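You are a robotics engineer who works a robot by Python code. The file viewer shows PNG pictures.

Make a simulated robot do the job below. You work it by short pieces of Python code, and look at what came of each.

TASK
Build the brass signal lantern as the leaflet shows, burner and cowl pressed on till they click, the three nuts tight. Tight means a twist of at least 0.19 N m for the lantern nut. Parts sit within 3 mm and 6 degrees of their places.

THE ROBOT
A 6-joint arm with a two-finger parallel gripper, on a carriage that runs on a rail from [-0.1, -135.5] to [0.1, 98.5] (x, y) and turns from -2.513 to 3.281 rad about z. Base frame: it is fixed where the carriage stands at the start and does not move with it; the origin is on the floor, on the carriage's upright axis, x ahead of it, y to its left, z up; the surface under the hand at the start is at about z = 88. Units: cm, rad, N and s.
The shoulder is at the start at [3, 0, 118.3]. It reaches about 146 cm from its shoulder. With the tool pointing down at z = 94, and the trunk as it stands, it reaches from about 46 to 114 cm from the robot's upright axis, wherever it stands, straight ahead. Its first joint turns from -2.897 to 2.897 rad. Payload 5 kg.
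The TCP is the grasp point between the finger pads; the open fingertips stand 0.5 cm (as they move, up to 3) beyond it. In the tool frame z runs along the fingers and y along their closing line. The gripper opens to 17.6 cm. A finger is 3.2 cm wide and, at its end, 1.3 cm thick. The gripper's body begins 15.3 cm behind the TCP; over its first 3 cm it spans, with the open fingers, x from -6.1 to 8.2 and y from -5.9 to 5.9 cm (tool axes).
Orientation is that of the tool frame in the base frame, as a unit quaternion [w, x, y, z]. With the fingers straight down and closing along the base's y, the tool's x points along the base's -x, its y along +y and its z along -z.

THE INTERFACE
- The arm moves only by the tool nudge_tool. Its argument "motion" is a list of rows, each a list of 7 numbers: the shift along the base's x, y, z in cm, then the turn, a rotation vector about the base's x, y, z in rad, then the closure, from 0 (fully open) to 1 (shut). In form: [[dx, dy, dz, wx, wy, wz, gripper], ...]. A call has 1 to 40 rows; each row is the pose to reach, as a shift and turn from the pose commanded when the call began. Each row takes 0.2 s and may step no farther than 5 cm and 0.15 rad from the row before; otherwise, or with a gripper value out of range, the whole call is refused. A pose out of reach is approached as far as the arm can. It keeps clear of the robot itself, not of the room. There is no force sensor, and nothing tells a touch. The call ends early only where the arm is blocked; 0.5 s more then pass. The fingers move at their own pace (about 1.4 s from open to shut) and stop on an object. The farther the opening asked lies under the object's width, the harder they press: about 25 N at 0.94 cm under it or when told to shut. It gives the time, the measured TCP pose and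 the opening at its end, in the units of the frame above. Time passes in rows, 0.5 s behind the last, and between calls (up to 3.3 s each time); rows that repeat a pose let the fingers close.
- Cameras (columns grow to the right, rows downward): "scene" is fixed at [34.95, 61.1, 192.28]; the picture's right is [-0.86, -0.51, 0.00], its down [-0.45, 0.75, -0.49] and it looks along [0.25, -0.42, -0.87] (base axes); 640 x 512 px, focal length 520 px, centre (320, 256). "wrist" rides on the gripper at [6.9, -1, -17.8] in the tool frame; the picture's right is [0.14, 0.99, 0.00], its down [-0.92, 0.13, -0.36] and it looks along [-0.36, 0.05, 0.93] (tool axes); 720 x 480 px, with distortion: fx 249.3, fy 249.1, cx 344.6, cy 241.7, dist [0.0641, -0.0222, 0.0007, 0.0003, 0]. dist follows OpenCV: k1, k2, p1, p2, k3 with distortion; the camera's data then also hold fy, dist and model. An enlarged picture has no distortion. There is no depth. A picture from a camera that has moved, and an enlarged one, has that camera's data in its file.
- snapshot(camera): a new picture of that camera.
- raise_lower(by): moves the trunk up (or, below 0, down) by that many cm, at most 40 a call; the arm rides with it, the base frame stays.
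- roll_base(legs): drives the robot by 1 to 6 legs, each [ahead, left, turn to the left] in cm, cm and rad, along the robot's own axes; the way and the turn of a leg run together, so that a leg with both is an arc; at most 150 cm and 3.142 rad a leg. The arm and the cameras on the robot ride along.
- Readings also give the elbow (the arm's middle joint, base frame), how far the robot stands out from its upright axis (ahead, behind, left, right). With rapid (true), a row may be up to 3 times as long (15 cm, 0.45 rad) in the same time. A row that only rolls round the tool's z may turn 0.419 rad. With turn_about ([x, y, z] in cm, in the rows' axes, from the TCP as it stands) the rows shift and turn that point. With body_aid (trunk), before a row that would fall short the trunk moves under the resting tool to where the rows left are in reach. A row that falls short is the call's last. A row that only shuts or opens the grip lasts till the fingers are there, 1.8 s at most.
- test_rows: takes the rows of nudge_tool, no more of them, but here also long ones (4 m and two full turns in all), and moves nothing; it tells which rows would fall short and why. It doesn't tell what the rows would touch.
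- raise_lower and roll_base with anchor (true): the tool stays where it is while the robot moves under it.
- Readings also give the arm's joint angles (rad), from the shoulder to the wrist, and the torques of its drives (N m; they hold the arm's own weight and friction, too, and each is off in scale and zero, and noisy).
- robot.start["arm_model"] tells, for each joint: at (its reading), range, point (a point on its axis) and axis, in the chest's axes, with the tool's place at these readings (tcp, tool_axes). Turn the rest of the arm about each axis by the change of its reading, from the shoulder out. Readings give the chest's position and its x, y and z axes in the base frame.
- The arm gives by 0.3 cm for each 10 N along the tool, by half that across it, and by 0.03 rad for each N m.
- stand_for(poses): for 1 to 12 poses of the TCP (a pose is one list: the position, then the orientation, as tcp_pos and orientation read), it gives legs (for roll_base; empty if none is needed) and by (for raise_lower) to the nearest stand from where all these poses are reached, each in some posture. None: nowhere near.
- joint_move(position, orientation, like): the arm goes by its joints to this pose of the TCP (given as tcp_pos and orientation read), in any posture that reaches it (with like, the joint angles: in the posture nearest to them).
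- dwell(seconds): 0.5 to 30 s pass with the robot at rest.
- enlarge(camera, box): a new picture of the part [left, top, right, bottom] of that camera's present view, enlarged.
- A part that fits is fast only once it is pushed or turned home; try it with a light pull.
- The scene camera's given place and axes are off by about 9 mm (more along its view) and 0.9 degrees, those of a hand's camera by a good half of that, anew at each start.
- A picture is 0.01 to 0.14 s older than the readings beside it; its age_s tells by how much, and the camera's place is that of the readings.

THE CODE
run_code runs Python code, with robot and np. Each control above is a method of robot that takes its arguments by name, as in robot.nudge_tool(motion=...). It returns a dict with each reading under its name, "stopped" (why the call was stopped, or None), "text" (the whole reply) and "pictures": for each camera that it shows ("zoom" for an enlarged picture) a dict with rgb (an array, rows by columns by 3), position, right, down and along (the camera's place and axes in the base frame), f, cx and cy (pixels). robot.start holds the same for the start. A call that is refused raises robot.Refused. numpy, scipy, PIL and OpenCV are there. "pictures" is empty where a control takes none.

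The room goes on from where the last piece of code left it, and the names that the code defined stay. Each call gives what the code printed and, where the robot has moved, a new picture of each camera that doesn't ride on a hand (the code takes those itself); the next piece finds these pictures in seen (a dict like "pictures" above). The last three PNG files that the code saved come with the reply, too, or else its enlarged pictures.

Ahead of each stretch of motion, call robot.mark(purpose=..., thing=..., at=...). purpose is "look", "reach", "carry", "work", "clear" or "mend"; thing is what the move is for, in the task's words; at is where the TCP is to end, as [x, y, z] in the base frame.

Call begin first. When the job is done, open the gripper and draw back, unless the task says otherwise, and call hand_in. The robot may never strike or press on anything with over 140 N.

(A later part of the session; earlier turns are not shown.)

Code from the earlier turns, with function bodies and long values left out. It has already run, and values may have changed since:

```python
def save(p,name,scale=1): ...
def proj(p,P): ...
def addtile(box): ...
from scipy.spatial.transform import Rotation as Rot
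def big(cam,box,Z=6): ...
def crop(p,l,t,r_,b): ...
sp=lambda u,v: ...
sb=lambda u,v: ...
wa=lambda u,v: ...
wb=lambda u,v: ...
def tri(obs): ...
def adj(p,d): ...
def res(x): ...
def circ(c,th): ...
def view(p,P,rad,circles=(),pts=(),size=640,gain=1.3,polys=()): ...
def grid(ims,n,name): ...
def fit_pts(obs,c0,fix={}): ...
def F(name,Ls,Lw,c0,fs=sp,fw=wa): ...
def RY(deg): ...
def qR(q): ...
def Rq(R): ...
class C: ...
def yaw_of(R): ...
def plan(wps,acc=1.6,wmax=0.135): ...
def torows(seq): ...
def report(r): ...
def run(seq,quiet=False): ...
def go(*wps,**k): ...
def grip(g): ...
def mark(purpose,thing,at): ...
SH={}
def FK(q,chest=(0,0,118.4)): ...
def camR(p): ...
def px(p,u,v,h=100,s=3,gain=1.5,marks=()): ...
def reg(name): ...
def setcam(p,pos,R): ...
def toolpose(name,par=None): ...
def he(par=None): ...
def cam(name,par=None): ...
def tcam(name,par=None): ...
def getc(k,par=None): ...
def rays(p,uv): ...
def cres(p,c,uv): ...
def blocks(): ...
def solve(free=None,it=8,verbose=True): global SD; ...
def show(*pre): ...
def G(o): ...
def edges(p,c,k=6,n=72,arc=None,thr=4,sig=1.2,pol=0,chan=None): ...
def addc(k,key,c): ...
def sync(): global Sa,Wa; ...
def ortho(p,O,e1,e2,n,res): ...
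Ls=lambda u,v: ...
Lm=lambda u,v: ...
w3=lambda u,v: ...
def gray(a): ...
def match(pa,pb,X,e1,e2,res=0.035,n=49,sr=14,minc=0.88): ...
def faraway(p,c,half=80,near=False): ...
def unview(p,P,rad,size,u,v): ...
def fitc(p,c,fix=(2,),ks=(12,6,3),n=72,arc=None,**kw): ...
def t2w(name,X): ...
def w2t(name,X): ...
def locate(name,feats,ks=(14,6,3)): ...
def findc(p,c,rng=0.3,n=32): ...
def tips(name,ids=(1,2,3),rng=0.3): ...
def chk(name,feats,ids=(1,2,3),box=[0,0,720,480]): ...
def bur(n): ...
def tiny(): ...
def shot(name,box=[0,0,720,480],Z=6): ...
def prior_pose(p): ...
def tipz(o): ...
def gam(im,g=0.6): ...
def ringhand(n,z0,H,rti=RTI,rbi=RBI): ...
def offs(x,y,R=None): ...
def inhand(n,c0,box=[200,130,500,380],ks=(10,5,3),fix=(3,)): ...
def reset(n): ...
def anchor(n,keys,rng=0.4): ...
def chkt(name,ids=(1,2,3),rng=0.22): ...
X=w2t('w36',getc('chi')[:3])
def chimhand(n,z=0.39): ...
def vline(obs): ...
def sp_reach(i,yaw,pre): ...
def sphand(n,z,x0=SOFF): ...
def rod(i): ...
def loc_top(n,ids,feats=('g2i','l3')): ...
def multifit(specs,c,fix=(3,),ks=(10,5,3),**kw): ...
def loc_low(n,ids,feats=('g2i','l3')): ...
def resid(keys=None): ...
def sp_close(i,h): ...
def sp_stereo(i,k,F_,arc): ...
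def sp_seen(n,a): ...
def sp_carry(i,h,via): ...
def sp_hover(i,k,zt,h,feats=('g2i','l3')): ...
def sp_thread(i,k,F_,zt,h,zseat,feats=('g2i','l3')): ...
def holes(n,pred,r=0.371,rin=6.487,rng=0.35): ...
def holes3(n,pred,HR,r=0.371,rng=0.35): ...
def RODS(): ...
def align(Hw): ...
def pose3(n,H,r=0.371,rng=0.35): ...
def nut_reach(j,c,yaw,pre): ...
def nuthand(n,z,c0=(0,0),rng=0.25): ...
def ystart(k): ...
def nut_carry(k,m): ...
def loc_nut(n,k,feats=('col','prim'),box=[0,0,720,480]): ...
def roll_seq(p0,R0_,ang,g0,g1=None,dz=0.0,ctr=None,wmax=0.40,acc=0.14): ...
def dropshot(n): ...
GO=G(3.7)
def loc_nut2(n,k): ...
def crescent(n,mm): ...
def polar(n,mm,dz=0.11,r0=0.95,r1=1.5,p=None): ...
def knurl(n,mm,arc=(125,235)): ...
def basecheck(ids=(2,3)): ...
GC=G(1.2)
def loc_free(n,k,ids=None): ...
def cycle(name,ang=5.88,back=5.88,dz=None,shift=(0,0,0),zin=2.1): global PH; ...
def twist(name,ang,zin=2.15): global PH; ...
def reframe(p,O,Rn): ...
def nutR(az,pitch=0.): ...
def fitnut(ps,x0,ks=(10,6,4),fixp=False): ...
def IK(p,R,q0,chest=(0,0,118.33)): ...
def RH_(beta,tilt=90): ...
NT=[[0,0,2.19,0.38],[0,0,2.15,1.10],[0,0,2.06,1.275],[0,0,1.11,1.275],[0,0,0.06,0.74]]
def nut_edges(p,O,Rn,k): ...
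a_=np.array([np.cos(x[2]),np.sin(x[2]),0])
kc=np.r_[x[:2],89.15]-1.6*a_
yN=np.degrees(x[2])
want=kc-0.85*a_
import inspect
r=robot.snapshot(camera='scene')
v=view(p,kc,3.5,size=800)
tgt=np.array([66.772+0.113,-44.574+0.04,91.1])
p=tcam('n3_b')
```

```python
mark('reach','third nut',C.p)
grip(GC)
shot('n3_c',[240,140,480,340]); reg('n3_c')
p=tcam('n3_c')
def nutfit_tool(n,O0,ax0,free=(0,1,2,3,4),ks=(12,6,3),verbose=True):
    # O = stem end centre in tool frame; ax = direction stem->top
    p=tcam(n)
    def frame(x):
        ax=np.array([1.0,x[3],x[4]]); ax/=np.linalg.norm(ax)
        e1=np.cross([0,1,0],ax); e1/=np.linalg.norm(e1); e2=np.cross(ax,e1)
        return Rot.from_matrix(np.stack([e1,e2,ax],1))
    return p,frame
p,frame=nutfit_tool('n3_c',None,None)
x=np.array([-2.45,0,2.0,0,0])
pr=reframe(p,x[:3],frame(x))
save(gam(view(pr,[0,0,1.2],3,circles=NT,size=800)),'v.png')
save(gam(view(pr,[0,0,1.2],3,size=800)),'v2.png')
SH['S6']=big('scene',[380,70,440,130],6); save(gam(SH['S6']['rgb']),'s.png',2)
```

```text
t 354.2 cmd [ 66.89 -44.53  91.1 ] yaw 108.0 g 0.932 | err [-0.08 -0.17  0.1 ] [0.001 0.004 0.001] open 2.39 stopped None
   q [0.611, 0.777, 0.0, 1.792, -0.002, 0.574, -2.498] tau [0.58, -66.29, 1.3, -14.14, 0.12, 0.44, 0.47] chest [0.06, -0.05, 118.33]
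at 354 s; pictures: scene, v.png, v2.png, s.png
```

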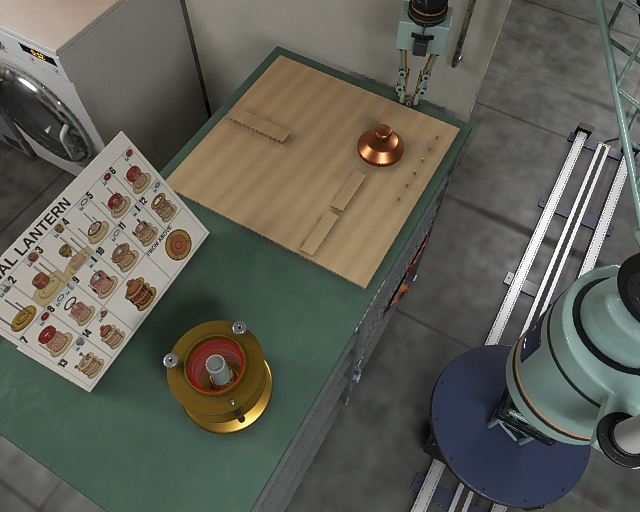

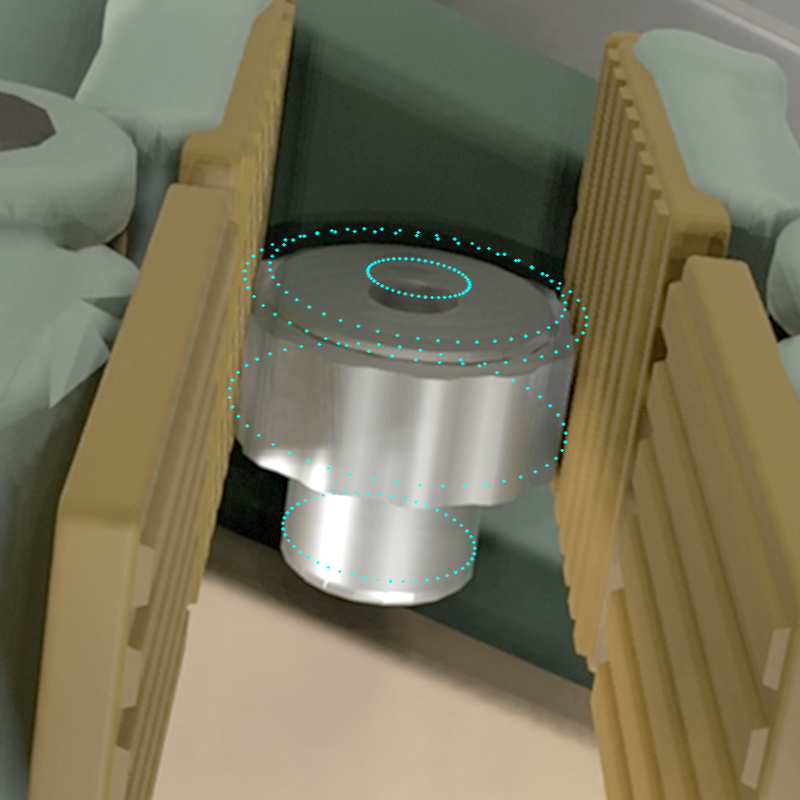

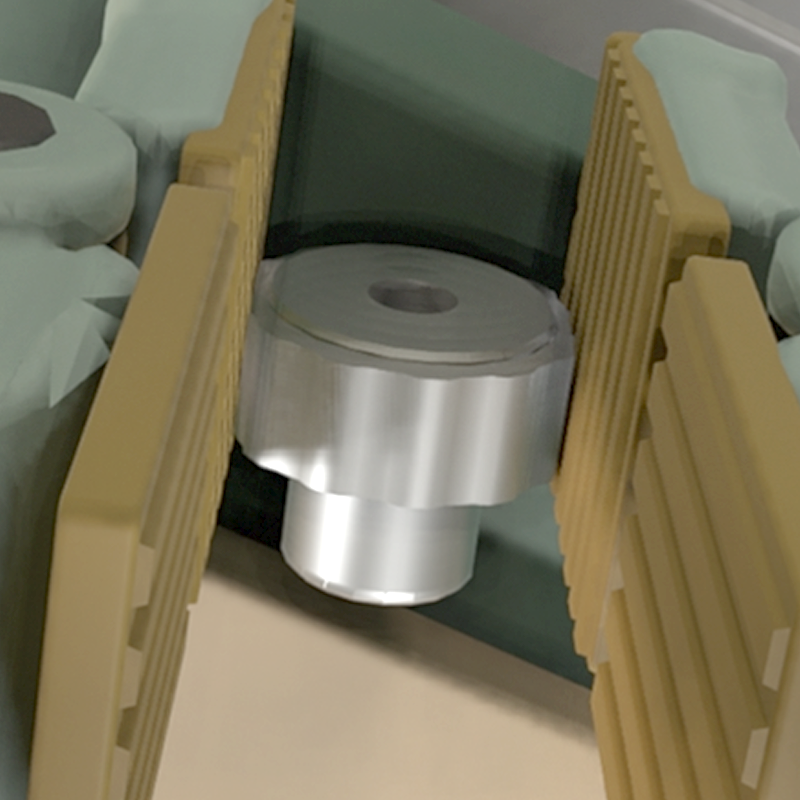

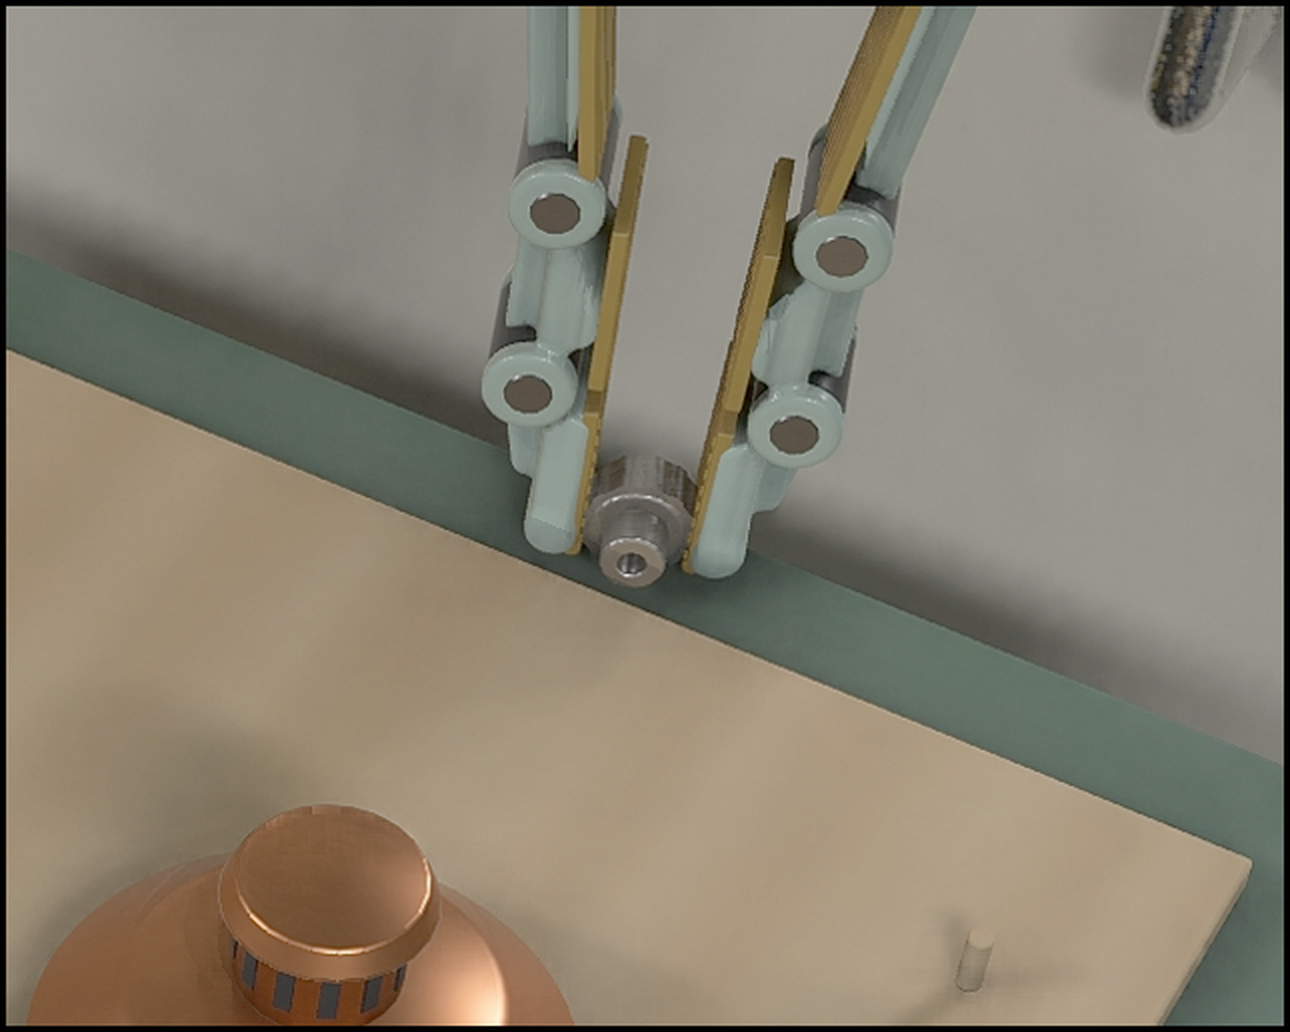

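```python
def nframe(x):
    ax=np.array([1.0,x[3],x[4]]); ax/=np.linalg.norm(ax)
    e1=np.cross([0,1,0],ax); e1/=np.linalg.norm(e1); e2=np.cross(ax,e1)
    return Rot.from_matrix(np.stack([e1,e2,ax],1))
p=tcam('n3_c')
for x in ([-2.62,0,2.0,0,0],):
    x=np.array(x,float)
    pr=reframe(p,x[:3],nframe(x))
    a=gam(view(pr,[0,0,1.2],2.2,circles=NT,size=900))
save(a,'v.png')
from scipy.spatial.transform import Slerp
Rh=RH_(-32); print(Rh.as_matrix().round(3))
Rm=Slerp([0,1],Rot.concatenate([C.R,Rh]))(0.55)
print('rot',np.degrees((Rh*C.R.inv()).magnitude()))
r3=rod(3); print(r3)
foot=np.array([-2.62,0,2.0])
hov=r3+[0,0,0.7]-Rh.apply(foot)-np.array([0,-0.15,0.05])
print(hov)
wps=[dict(p=C.p+[0,0,8],R=C.R,g=GC),dict(p=[62,5,114],R=Rm,g=GC),dict(p=hov+[0,0,5],R=Rh,g=GC),dict(p=hov,R=Rh,g=GC,v=1.5)]
seq=plan(wps); print(len(seq))
q=np.array(C.last['joint angles'])
for i,(pp,RR,g) in enumerate(seq):
    q,e=IK(pp,RR,q)
    print(i,np.round(pp,1),np.round(q,2),round(float(e),3),'tool z',RR.apply([0,0,1]).round(2))
```

```text
[[ 0.    -0.53   0.848]
 [-0.    -0.848 -0.53 ]
 [ 1.     0.    -0.   ]]
rot 96.71771346418042
[ 57.948  49.317 103.371]
[ 56.252  50.527 106.641]
30
0 [ 66.9 -44.5  91.9] [ 0.61  0.77  0.    1.79  0.    0.58 -2.49] 0.0 tool z [ 0.  0. -1.]
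1 [ 66.9 -44.5  94.1] [ 0.61  0.74  0.    1.79  0.    0.61 -2.49] 0.0 tool z [ 0.  0. -1.]
2 [ 66.8 -44.1  97.5] [ 0.6   0.69  0.    1.79 -0.    0.65 -2.49] 0.0 tool z [ 0.01 -0.01 -1.  ]
3 [ 66.6 -41.8  99.8] [ 0.57  0.64  0.    1.85 -0.03  0.61 -2.45] 0.0 tool z [ 0.03 -0.04 -1.  ]
4 [ 66.2 -37.8 101.1] [ 0.52  0.58  0.    1.95 -0.09  0.5  -2.37] 0.0 tool z [ 0.08 -0.09 -0.99]
5 [ 65.8 -33.5 102.4] [ 0.45  0.52  0.    2.06 -0.21  0.39 -2.22] 0.0 tool z [ 0.12 -0.15 -0.98]
6 [ 65.4 -29.2 103.7] [ 0.38  0.47  0.    2.15 -0.42  0.31 -1.97] 0.0 tool z [ 0.17 -0.2  -0.96]
7 [ 65. -25. 105.] [ 0.29  0.42  0.    2.23 -0.76  0.26 -1.58] 0.0 tool z [ 0.23 -0.25 -0.94]
8 [ 64.5 -20.7 106.3] [ 0.2   0.39  0.    2.3  -1.15  0.27 -1.13] 0.0 tool z [ 0.28 -0.3  -0.91]
9 [ 64.1 -16.4 107.6] [ 0.09  0.35  0.    2.36 -1.44  0.33 -0.79] 0.0 tool z [ 0.33 -0.35 -0.88]
10 [ 63.7 -12.2 108.8] [-0.02  0.33  0.    2.4  -1.59  0.41 -0.57] 0.0 tool z [ 0.38 -0.39 -0.84]
11 [ 63.3  -7.9 110.1] [-0.14  0.32  0.    2.44 -1.64  0.51 -0.44] 0.0 tool z [ 0.42 -0.43 -0.8 ]
12 [ 62.8  -3.6 111.4] [-0.26  0.32  0.    2.46 -1.65  0.61 -0.35] 0.0 tool z [ 0.47 -0.46 -0.75]
13 [ 62.4   0.6 112.7] [-0.39  0.32  0.    2.46 -1.62  0.71 -0.3 ] 0.0 tool z [ 0.52 -0.49 -0.7 ]
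14 [ 62.    5.  113.7] [-0.51  0.35  0.    2.46 -1.59  0.82 -0.26] 0.0 tool z [ 0.56 -0.52 -0.64]
15 [ 61.4   9.4 113.8] [-0.62  0.39  0.    2.45 -1.56  0.91 -0.21] 0.0 tool z [ 0.6  -0.54 -0.59]
16 [ 60.9  13.9 113.5] [-0.73  0.44  0.    2.43 -1.52  1.   -0.17] 0.0 tool z [ 0.64 -0.56 -0.53]
17 [ 60.3  18.3 113.3] [-0.82  0.5   0.    2.39 -1.49  1.09 -0.15] 0.0 tool z [ 0.67 -0.57 -0.47]
18 [ 59.8  22.7 113.1] [-0.9   0.55  0.    2.35 -1.45  1.17 -0.14] 0.0 tool z [ 0.71 -0.58 -0.41]
19 [ 59.2  27.2 112.9] [-0.97  0.61  0.    2.3  -1.42  1.24 -0.14] 0.0 tool z [ 0.74 -0.58 -0.35]
20 [ 58.6  31.6 112.6] [-1.04  0.67  0.    2.24 -1.39  1.32 -0.16] 0.0 tool z [ 0.76 -0.58 -0.28]
21 [ 58.1  36.  112.4] [-1.09  0.72  0.    2.17 -1.37  1.4  -0.18] 0.0 tool z [ 0.79 -0.57 -0.22]
22 [ 57.5  40.5 112.2] [-1.14  0.78  0.    2.1  -1.36  1.47 -0.21] 0.0 tool z [ 0.81 -0.57 -0.15]
23 [ 57.   44.9 111.9] [-1.18  0.83  0.    2.03 -1.36  1.54 -0.25] 0.0 tool z [ 0.83 -0.55 -0.08]
24 [ 56.5  48.2 111.5] [-1.2   0.88  0.    1.97 -1.37  1.6  -0.28] 0.0 tool z [ 0.84 -0.54 -0.03]
25 [ 56.4  49.7 110.4] [-1.21  0.91  0.    1.94 -1.37  1.62 -0.28] 0.0 tool z [ 0.85 -0.53 -0.01]
26 [ 56.3  50.3 109.3] [-1.22  0.94  0.    1.92 -1.37  1.63 -0.28] 0.0 tool z [ 0.85 -0.53 -0.  ]
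27 [ 56.3  50.5 108.8] [-1.22  0.94  0.    1.92 -1.37  1.63 -0.28] 0.0 tool z [ 0.85 -0.53 -0.  ]
28 [ 56.3  50.5 107.4] [-1.22  0.97  0.    1.91 -1.37  1.62 -0.26] 0.0 tool z [ 0.85 -0.53 -0.  ]
29 [ 56.3  50.5 106.6] [-1.22  0.98  0.    1.91 -1.37  1.62 -0.25] 0.0 tool z [ 0.85 -0.53 -0.  ]
at 354 s; pictures: v.png
```

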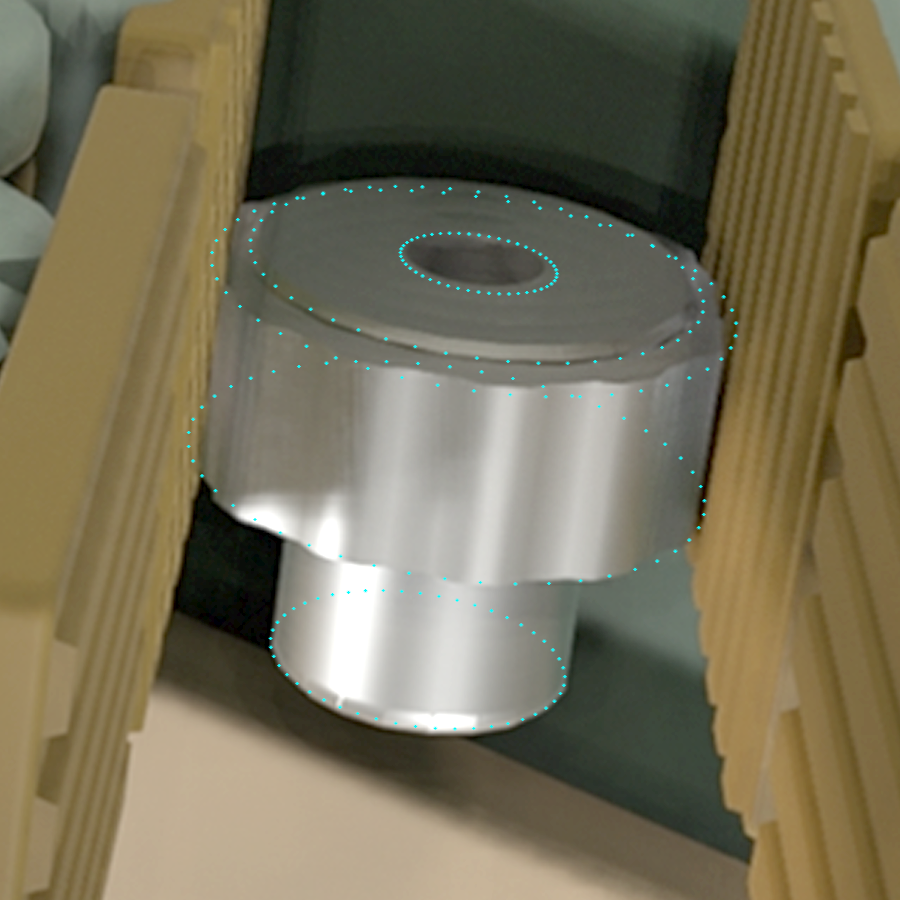

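```python
SH['S_r3']=big('scene',[150,310,280,440],6)
Rm=Slerp([0,1],Rot.concatenate([C.R,Rh]))(0.55)
wps=[dict(p=C.p+[0,0,7],R=C.R,g=GC),dict(p=[63,-8,113],R=Rm,g=GC),dict(p=hov+[-0.3,-2,5],R=Rh,g=GC),dict(p=hov+[0,0,0.3],R=Rh,g=GC,v=1.5)]
seq=plan(wps); print(len(seq))
q=np.array(C.last['joint angles']); Q=[]
for i,(pp,RR,g) in enumerate(seq):
    q,e=IK(pp,RR,q); Q.append(q)
Q=np.array(Q); print(np.abs(np.diff(Q,axis=0)).max(0).round(2),Q[:,5].min())
t=robot.test_rows(motion=torows(seq)); print(t['text'][:600])
ps=cam('S_r3')
save(gam(view(ps,rod(3),2.5,pts=[rod(3)],size=700)),'v.png')
```

```text
30
[0.13 0.07 0.   0.12 0.57 0.14 0.61] 0.22338670020353538
every row is in reach
at 354 s; pictures: scene, v.png
```

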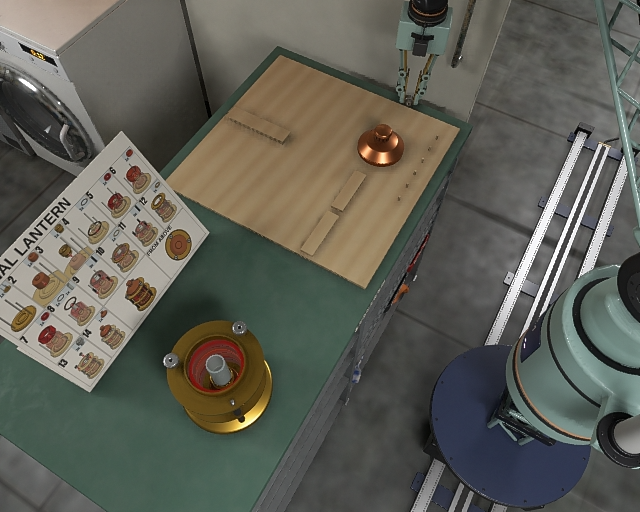

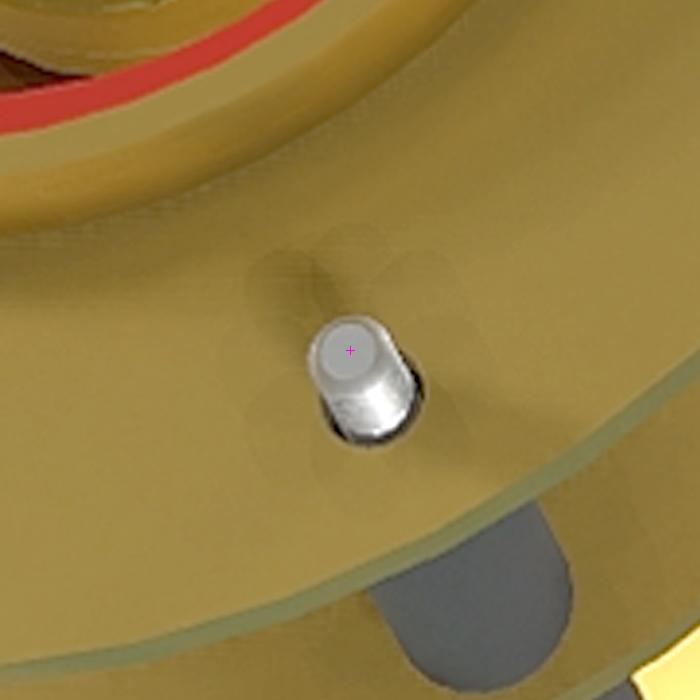

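```python
def qpath(seq):
    q=np.array(C.last['joint angles']); Q=[]
    for (pp,RR,g) in seq:
        q,e=IK(pp,RR,q); Q.append(q)
    return np.array(Q)
best=[]
for extra in (0,10,20,28):
  for f in (0.4,0.5):
    for ym in (-5,5):
        Rm=Rot.from_rotvec([0,-np.radians(extra),0])*Slerp([0,1],Rot.concatenate([C.R,Rh]))(f)
        wps=[dict(p=C.p+[0,0,7],R=C.R,g=GC),dict(p=[66,ym,111],R=Rm,g=GC),dict(p=hov+[0,-2,5],R=Rh,g=GC),dict(p=hov+[0,0,0.3],R=Rh,g=GC,v=1.5)]
        seq=plan(wps); Q=qpath(seq)
        print(extra,f,ym,len(seq),np.abs(np.diff(Q,axis=0)).max(0).round(2),Q[:,5].min().round(2),Q[:,3].max().round(2))
tiny()
```

```text
0 0.4 -5 30 [0.12 0.06 0.   0.1  0.3  0.11 0.36] 0.28 2.41
0 0.4 5 30 [0.12 0.06 0.   0.09 0.24 0.11 0.29] 0.3 2.33
0 0.5 -5 30 [0.12 0.06 0.   0.11 0.47 0.12 0.52] 0.25 2.47
0 0.5 5 30 [0.11 0.06 0.   0.1  0.34 0.11 0.4 ] 0.26 2.38
10 0.4 -5 30 [0.13 0.06 0.   0.11 0.61 0.13 0.67] 0.19 2.49
10 0.4 5 30 [0.12 0.06 0.   0.1  0.45 0.12 0.51] 0.21 2.41
10 0.5 -5 30 [0.13 0.06 0.   0.12 0.73 0.15 0.78] 0.17 2.54
10 0.5 5 30 [0.12 0.06 0.   0.11 0.6  0.13 0.66] 0.2 2.47
20 0.4 -5 30 [0.13 0.07 0.   0.12 0.98 0.15 1.05] 0.11 2.57
20 0.4 5 30 [0.12 0.06 0.   0.11 0.79 0.13 0.85] 0.13 2.51
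20 0.5 -5 30 [0.13 0.07 0.   0.13 1.31 0.18 1.36] 0.15 2.61
20 0.5 5 30 [0.13 0.06 0.   0.12 0.88 0.15 0.95] 0.14 2.55
28 0.4 -5 30 [0.14 0.07 0.   0.13 1.77 0.18 1.83] 0.09 2.64
28 0.4 5 30 [0.13 0.06 0.   0.12 1.33 0.15 1.4 ] 0.1 2.57
28 0.5 -5 30 [0.14 0.07 0.   0.14 1.47 0.22 1.54] 0.09 2.67
28 0.5 5 30 [0.13 0.06 0.   0.13 1.26 0.17 1.32] 0.1 2.6
at 354 s; pictures: z.png
```

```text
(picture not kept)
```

```python
Rm=Rot.from_rotvec([0,np.radians(12),0])*Slerp([0,1],Rot.concatenate([C.R,Rh]))(0.45)
wps=[dict(p=C.p+[0,0,7],R=C.R,g=GC),dict(p=[66,5,111],R=Rm,g=GC),dict(p=hov+[0,-2,5],R=Rh,g=GC),dict(p=hov+[0,0,0.3],R=Rh,g=GC,v=1.5)]
seq=plan(wps); Q=qpath(seq)
mx=np.abs(np.diff(Q,axis=0)).max(0)
print(len(seq),mx.round(2),Q[:,5].min().round(2),Q[:,3].max().round(2))
for pp,RR,g in seq[-12:]: print(np.round(pp,1),np.round(pp+RR.apply(foot),1))
t=robot.test_rows(motion=torows(seq)); print(t['text'][:200])
assert mx.max()<0.27 and 'every row' in t['text']
mark('carry','third nut',hov+[0,0,0.3])
run(seq)
shot('n3_d'); reg('n3_d')
SH['S_d']=big('scene',[150,310,280,440],6)
p=tcam('n3_d'); x=np.array([-2.62,0,2.0,0,0])
pr=reframe(p,x[:3],nframe(x))
save(gam(view(pr,[0,0,0.5],3.2,circles=NT,pts=[[0,0,0]],size=900)),'v.png')
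save(gam(view(cam('S_d'),rod(3)+[0,0,3],4,pts=[rod(3),rod(3)+[0,0,3.17]],size=900)),'s.png')
```

```text
30 [0.12 0.06 0.   0.08 0.15 0.1  0.2 ] 0.4 2.26
[ 62.3  21.4 111.2] [ 62.5  21.4 107.9]
[ 61.3  25.8 111.3] [ 61.7  25.6 108. ]
[ 60.3  30.2 111.4] [ 61.   29.8 108.2]
[ 59.4  34.7 111.4] [ 60.3  34.1 108.3]
[ 58.4  39.1 111.5] [ 59.5  38.3 108.5]
[ 57.4  43.4 111.6] [ 58.8  42.5 108.7]
[ 56.7  46.7 111.3] [ 58.3  45.7 108.6]
[ 56.4  48.3 110.5] [ 58.1  47.2 107.8]
[ 56.3  49.3 109.5] [ 58.   48.2 106.8]
[ 56.3  49.7 109. ] [ 57.9  48.6 106.3]
[ 56.3  50.2 107.6] [ 57.9  49.2 105. ]
[ 56.3  50.5 106.9] [ 57.9  49.5 104.3]
every row is in reach
t 360.6 cmd [ 56.25  50.53 106.94] yaw 158.2 g 0.932 | err [-0.08 -0.11 -0.17] [ 0.003  0.001 -0.   ] open 2.39 stopped None
   q [-1.22, 0.972, 0.0, 1.915, -1.37, 1.623, -0.25] tau [0.89, -69.65, 1.24, -7.42, -0.62, 3.82, 0.49] chest [0.06, -0.04, 118.33]
at 361 s; pictures: scene, v.png, s.png
```

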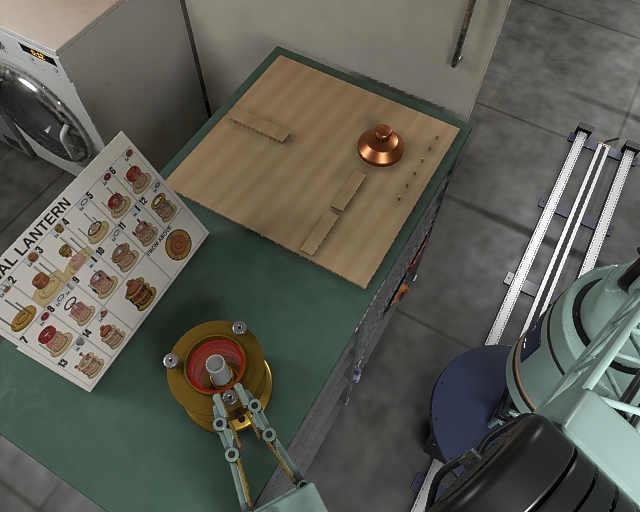

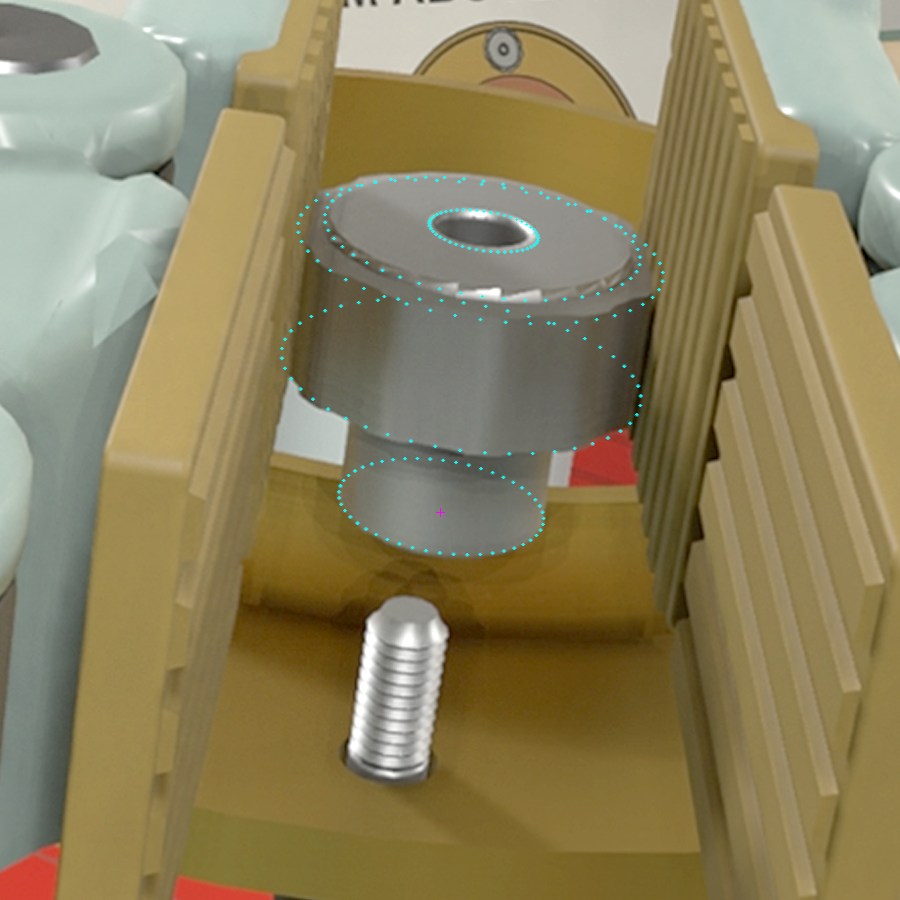

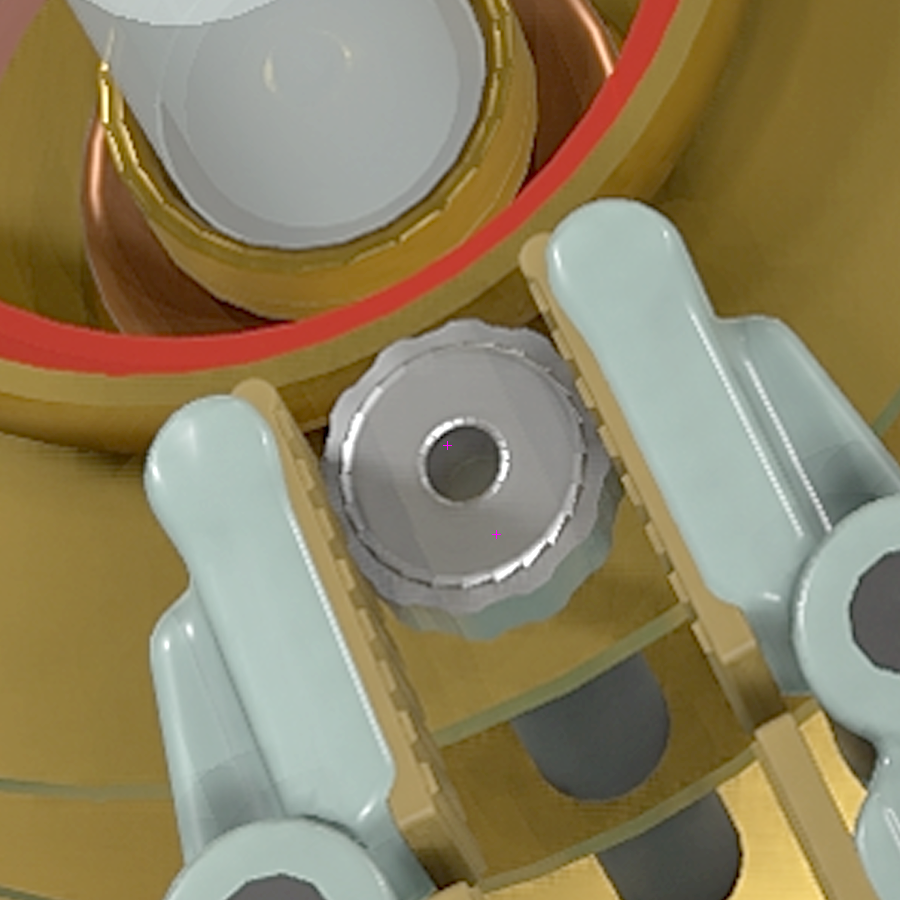

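```python
def hover3(n,sn,gap0=0.85):
    pw=cam(n); ps=cam(sn); r3=rod(3)
    # rod tip flat in wrist picture
    c=findc(pw,[r3[0],r3[1],r3[2],0.22],0.5) if False else None
    return pw,ps
pw=cam('n3_d'); ps=cam('S_d'); r3=rod(3)
a=gam(view(pw,r3,1.2,circles=[[*r3,0.22],[r3[0],r3[1],102.08,0.35]],pts=[r3],size=700))
topw=t2w('n3_d',np.array([-2.62+2.19,0,2.0])); print('top by readings',topw, topw-r3)
c0=findc(ps,[topw[0],topw[1],topw[2],0.4],0.4); print(c0)
b=gam(view(ps,topw,1.6,circles=[[*topw,0.38],[*topw,1.1]],pts=[topw],size=700))
d=gam(view(pw,topw,1.6,circles=[[*topw,0.38],[*topw,1.1]],pts=[topw],size=700))
grid([a,b,d],3,'v.png')
save(gam(view(pw,[64.24,45.4,103],11,circles=[getc('col'),getc('prim')],pts=[rod(1),rod(2),r3],size=1000)),'w.png')
```

```text
top by readings [ 57.869  49.255 106.4  ] [-0.079 -0.062  3.029]
[ 57.774  49.314 106.4     0.4  ]
at 361 s; pictures: w.png
```

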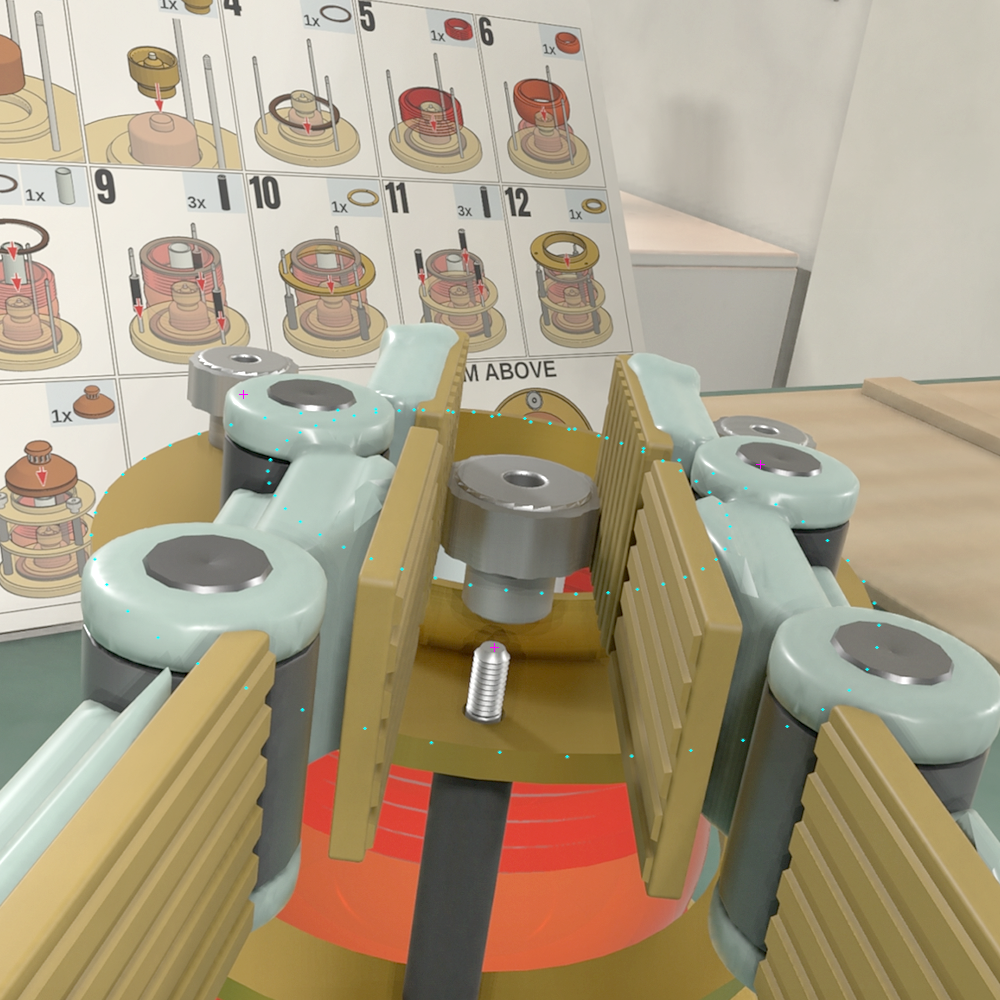

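```python
save(np.hstack([a,b,d]),'h.png')
```

```text
at 361 s; pictures: none, as the robot has not moved
```

```python
save(a,'a.png');save(b,'b.png');save(d,'d.png')
```

```text
at 361 s; pictures: a.png, b.png, d.png
```

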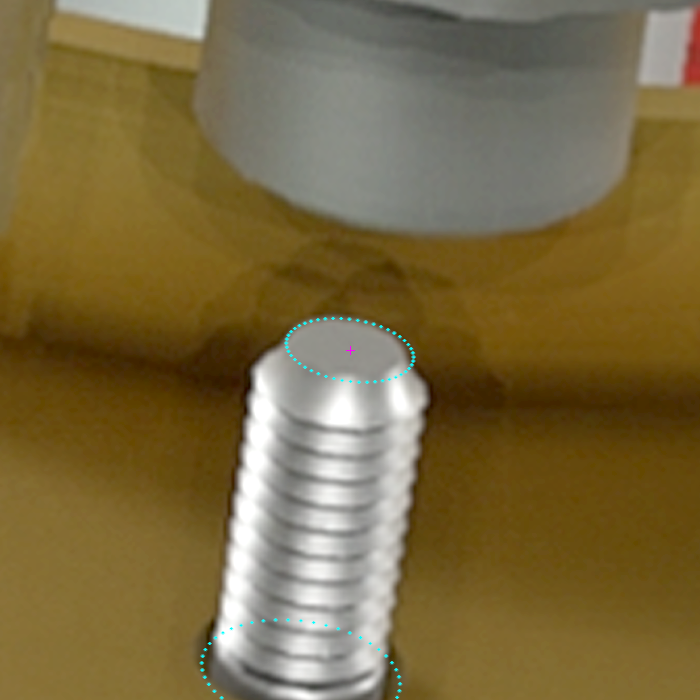

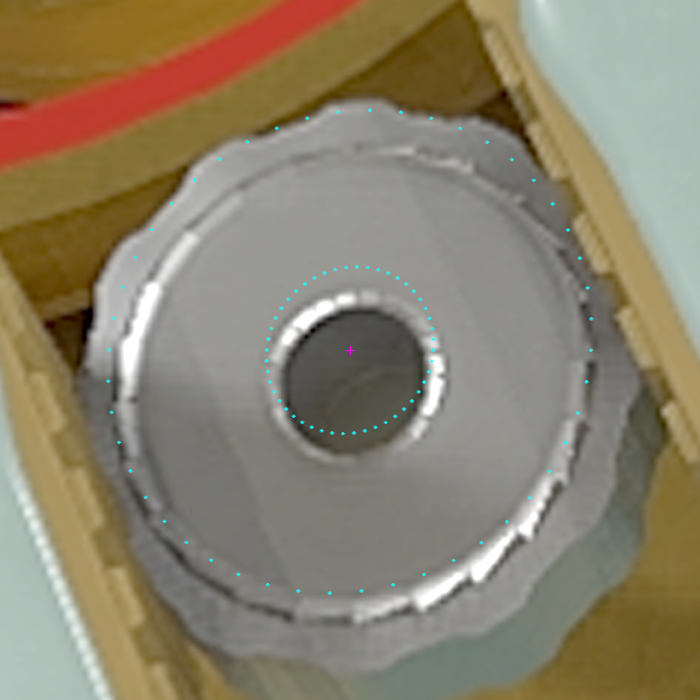

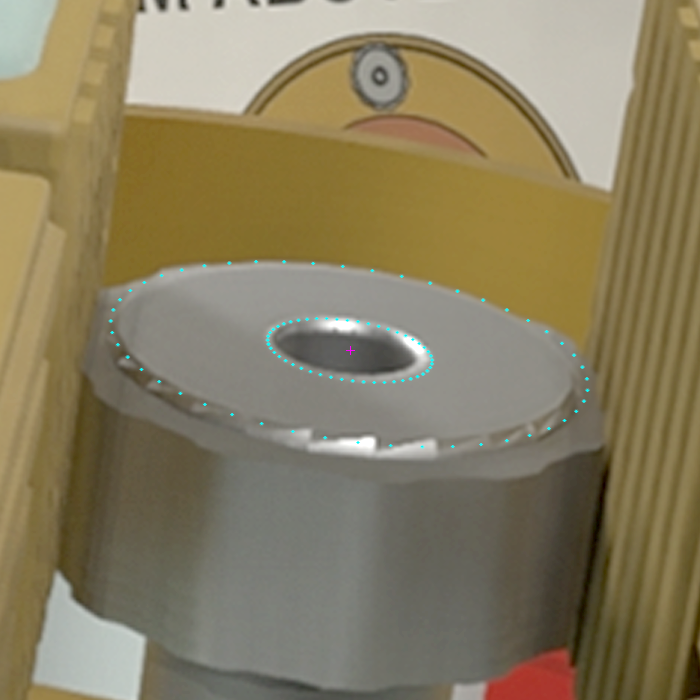

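```python
def vpix(p,P,rad,size,uv):
    P=np.array(P,float); c=proj(p,P)[0]
    dep=(P-np.array(p['position']))@np.array(p['along'])
    s=rad*p['f']/dep/(size/2)
    return c+(np.array(uv)-size/2)*s
# check the scale against an overlay point
print(proj(ps,topw), vpix(ps,topw,1.6,700,(350,350)))
us=vpix(ps,topw,1.6,700,(356,378)); uw=vpix(pw,topw,1.6,700,(349,350))
res=tri([(ps,*us),(pw,*uw)]); print(res)
X=np.array(res[0]) if isinstance(res,tuple) else res
print('top-rod',X-r3,'tool',w2t('n3_d',X))
for rr in (0.39,0.32,1.05):
    try: print(rr,fitc(ps,[X[0],X[1],X[2],rr],ks=(3,2)))
    except Exception as e: print(e)
print(toolpose('n3_d')[1].as_matrix().round(4))
save(gam(view(ps,X,1.6,circles=[[*X,0.39],[*X,1.06],[X[0],X[1],X[2]-0.13,1.3]],pts=[X],size=700)),'b.png')
```

```text
[[481.144 519.099]] [481.144 519.099]
Traceback (most recent call last):
  File "code124", line 9, in <module>
    res=tri([(ps,*us),(pw,*uw)]); print(res)
  File "code6", line 16, in tri
    for p,uv in obs:
        ^^^^
ValueError: too many values to unpack (expected 2)
at 361 s; pictures: none, as the robot has not moved
```

```python
res=tri([(ps,us),(pw,uw)]); print(res)
X=np.array(res[0]) if isinstance(res,tuple) else res
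print('top-rod',X-r3,'tool',w2t('n3_d',X))
for rr in (0.39,0.32,1.05):
    try: print(rr,fitc(ps,[X[0],X[1],X[2],rr],ks=(3,2)))
    except Exception as e: print(e)
print(toolpose('n3_d')[1].as_matrix().round(4))
save(gam(view(ps,X,1.6,circles=[[*X,0.39],[*X,1.06],[X[0],X[1],X[2]-0.13,1.3]],pts=[X],size=700)),'b.png')
```

```text
(array([ 57.754,  49.349, 106.456]), [np.float64(0.006439652775499045), np.float64(0.006439652775469191)])
top-rod [-0.194  0.032  3.086] tool [-0.374 -0.019  1.852]
0.39 [ 57.755  49.365 106.456   0.334]
0.32 [ 57.755  49.365 106.456   0.334]
1.05 [ 57.769  49.356 106.456   1.064]
[[-0.    -0.53   0.848]
 [-0.001 -0.848 -0.53 ]
 [ 1.    -0.001 -0.   ]]
at 361 s; pictures: b.png
```

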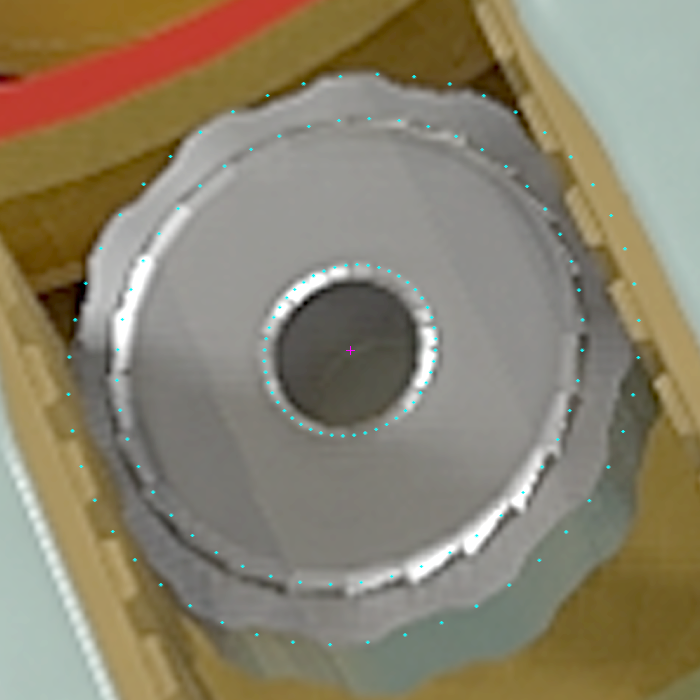

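```python
TOPT=w2t('n3_d',X).copy()
def meas3(n):
    shot(n,[250,150,470,330]); reg(n); sn='S_'+n
    SH[sn]=big('scene',[205,370,260,425],6)
    pw=cam(n); ps=cam(sn); r3=rod(3)
    top=t2w(n,TOPT)
    # rod tip seen from the wrist: lateral error of the pose reading
    c=findc(ps,[top[0],top[1],top[2],0.335],0.3); f=fitc(ps,c,ks=(4,2))
    print('top by readings',np.round(top-r3,3),'by scene',np.round(np.array(f[:3])-r3,3),f[3])
    a=gam(view(pw,r3+[0,0,0.5],2.0,circles=[[*r3,0.2],[top[0],top[1],top[2]-2.13,0.74],[*top,0.39],[r3[0],r3[1],102.08,0.35]],pts=[r3],size=800))
    save(a,'a.png')
    save(gam(view(ps,top,2.4,circles=[f],pts=[[r3[0],r3[1],top[2]]],size=700)),'b.png')
    return top,np.array(f)
tgt=C.p+[0.19,-0.04,-0.72]
mark('carry','third nut',tgt)
go(dict(p=tgt,R=C.R,g=GC,v=0.5))
top,f=meas3('n3_e')
```

```text
t 361.4 cmd [ 56.44  50.49 106.22] yaw 158.2 g 0.932 | err [-0.12 -0.07 -0.02] [0.003 0.002 0.003] open 2.39 stopped None
   q [-1.216, 0.981, 0.0, 1.911, -1.372, 1.618, -0.246] tau [1.34, -69.48, 0.61, -8.11, -0.55, 3.87, 0.52] chest [0.06, -0.04, 118.33]
top by readings [0.038 0.027 2.462] by scene [0.036 0.06  2.462] 0.3339775468596925
at 361 s; pictures: scene, a.png, b.png
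```

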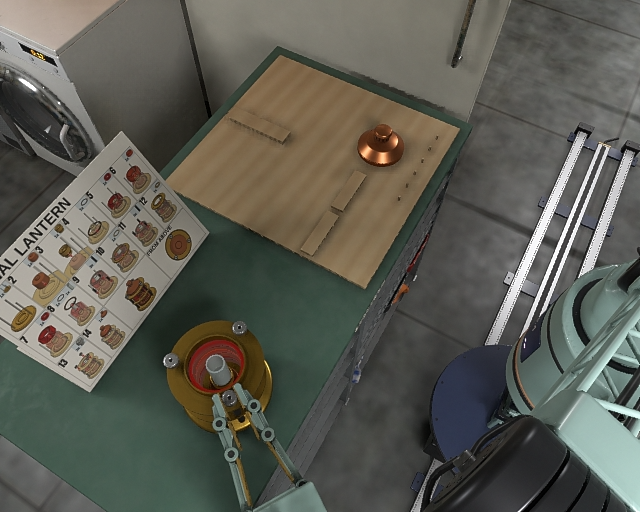

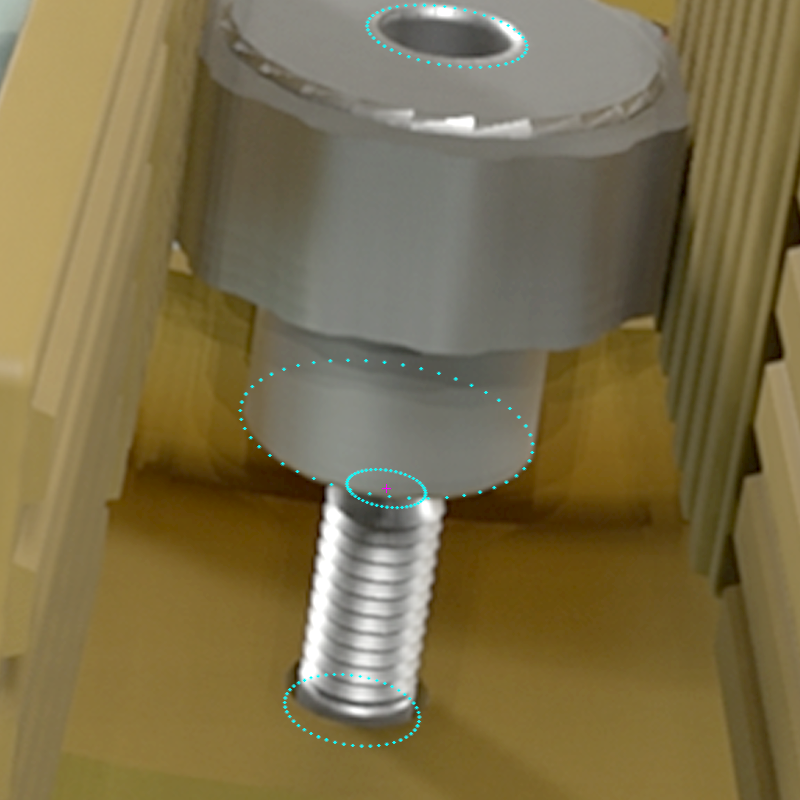

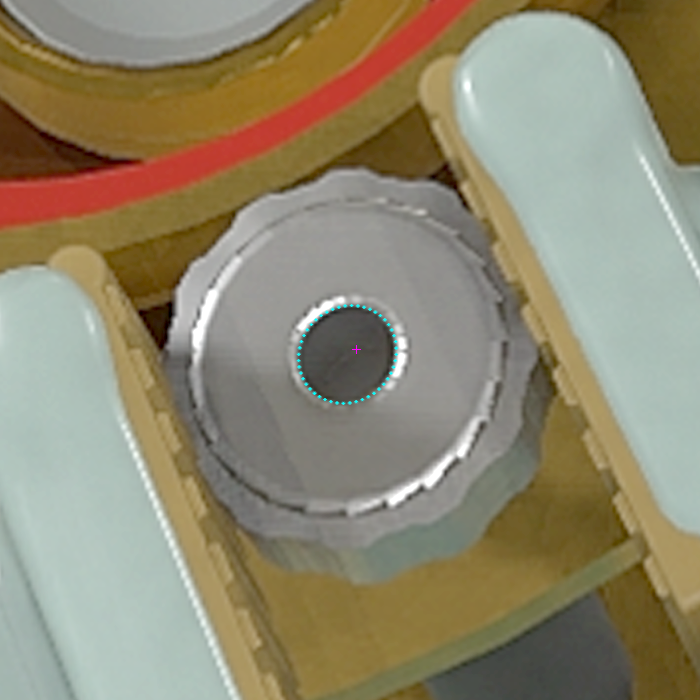

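```python
p0=C.p.copy()
seq=[(p0+d,C.R,GC) for d in ([-0.04,-0.05,-0.08],[-0.04,-0.05,-0.22],[-0.04,-0.05,-0.4],[-0.04,-0.05,-0.6],[-0.04,-0.05,-0.8],[-0.04,-0.05,-0.97])]
mark('carry','third nut',seq[-1][0])
run(seq)
top,f=meas3('n3_f')
```

```text
t 363.0 cmd [ 56.4   50.44 105.25] yaw 158.2 g 0.932 | err [-0.13 -0.13  0.15] [0.003 0.002 0.003] open 2.39 stopped None
   q [-1.218, 0.991, 0.0, 1.909, -1.37, 1.614, -0.236] tau [0.8, -68.56, 0.75, -6.81, -0.46, 3.9, 0.46] chest [0.07, -0.03, 118.33]
top by readings [-0.031  0.044  1.653] by scene [-0.034  0.012  1.653] 0.3325755298948102
at 363 s; pictures: scene, a.png, b.png
```

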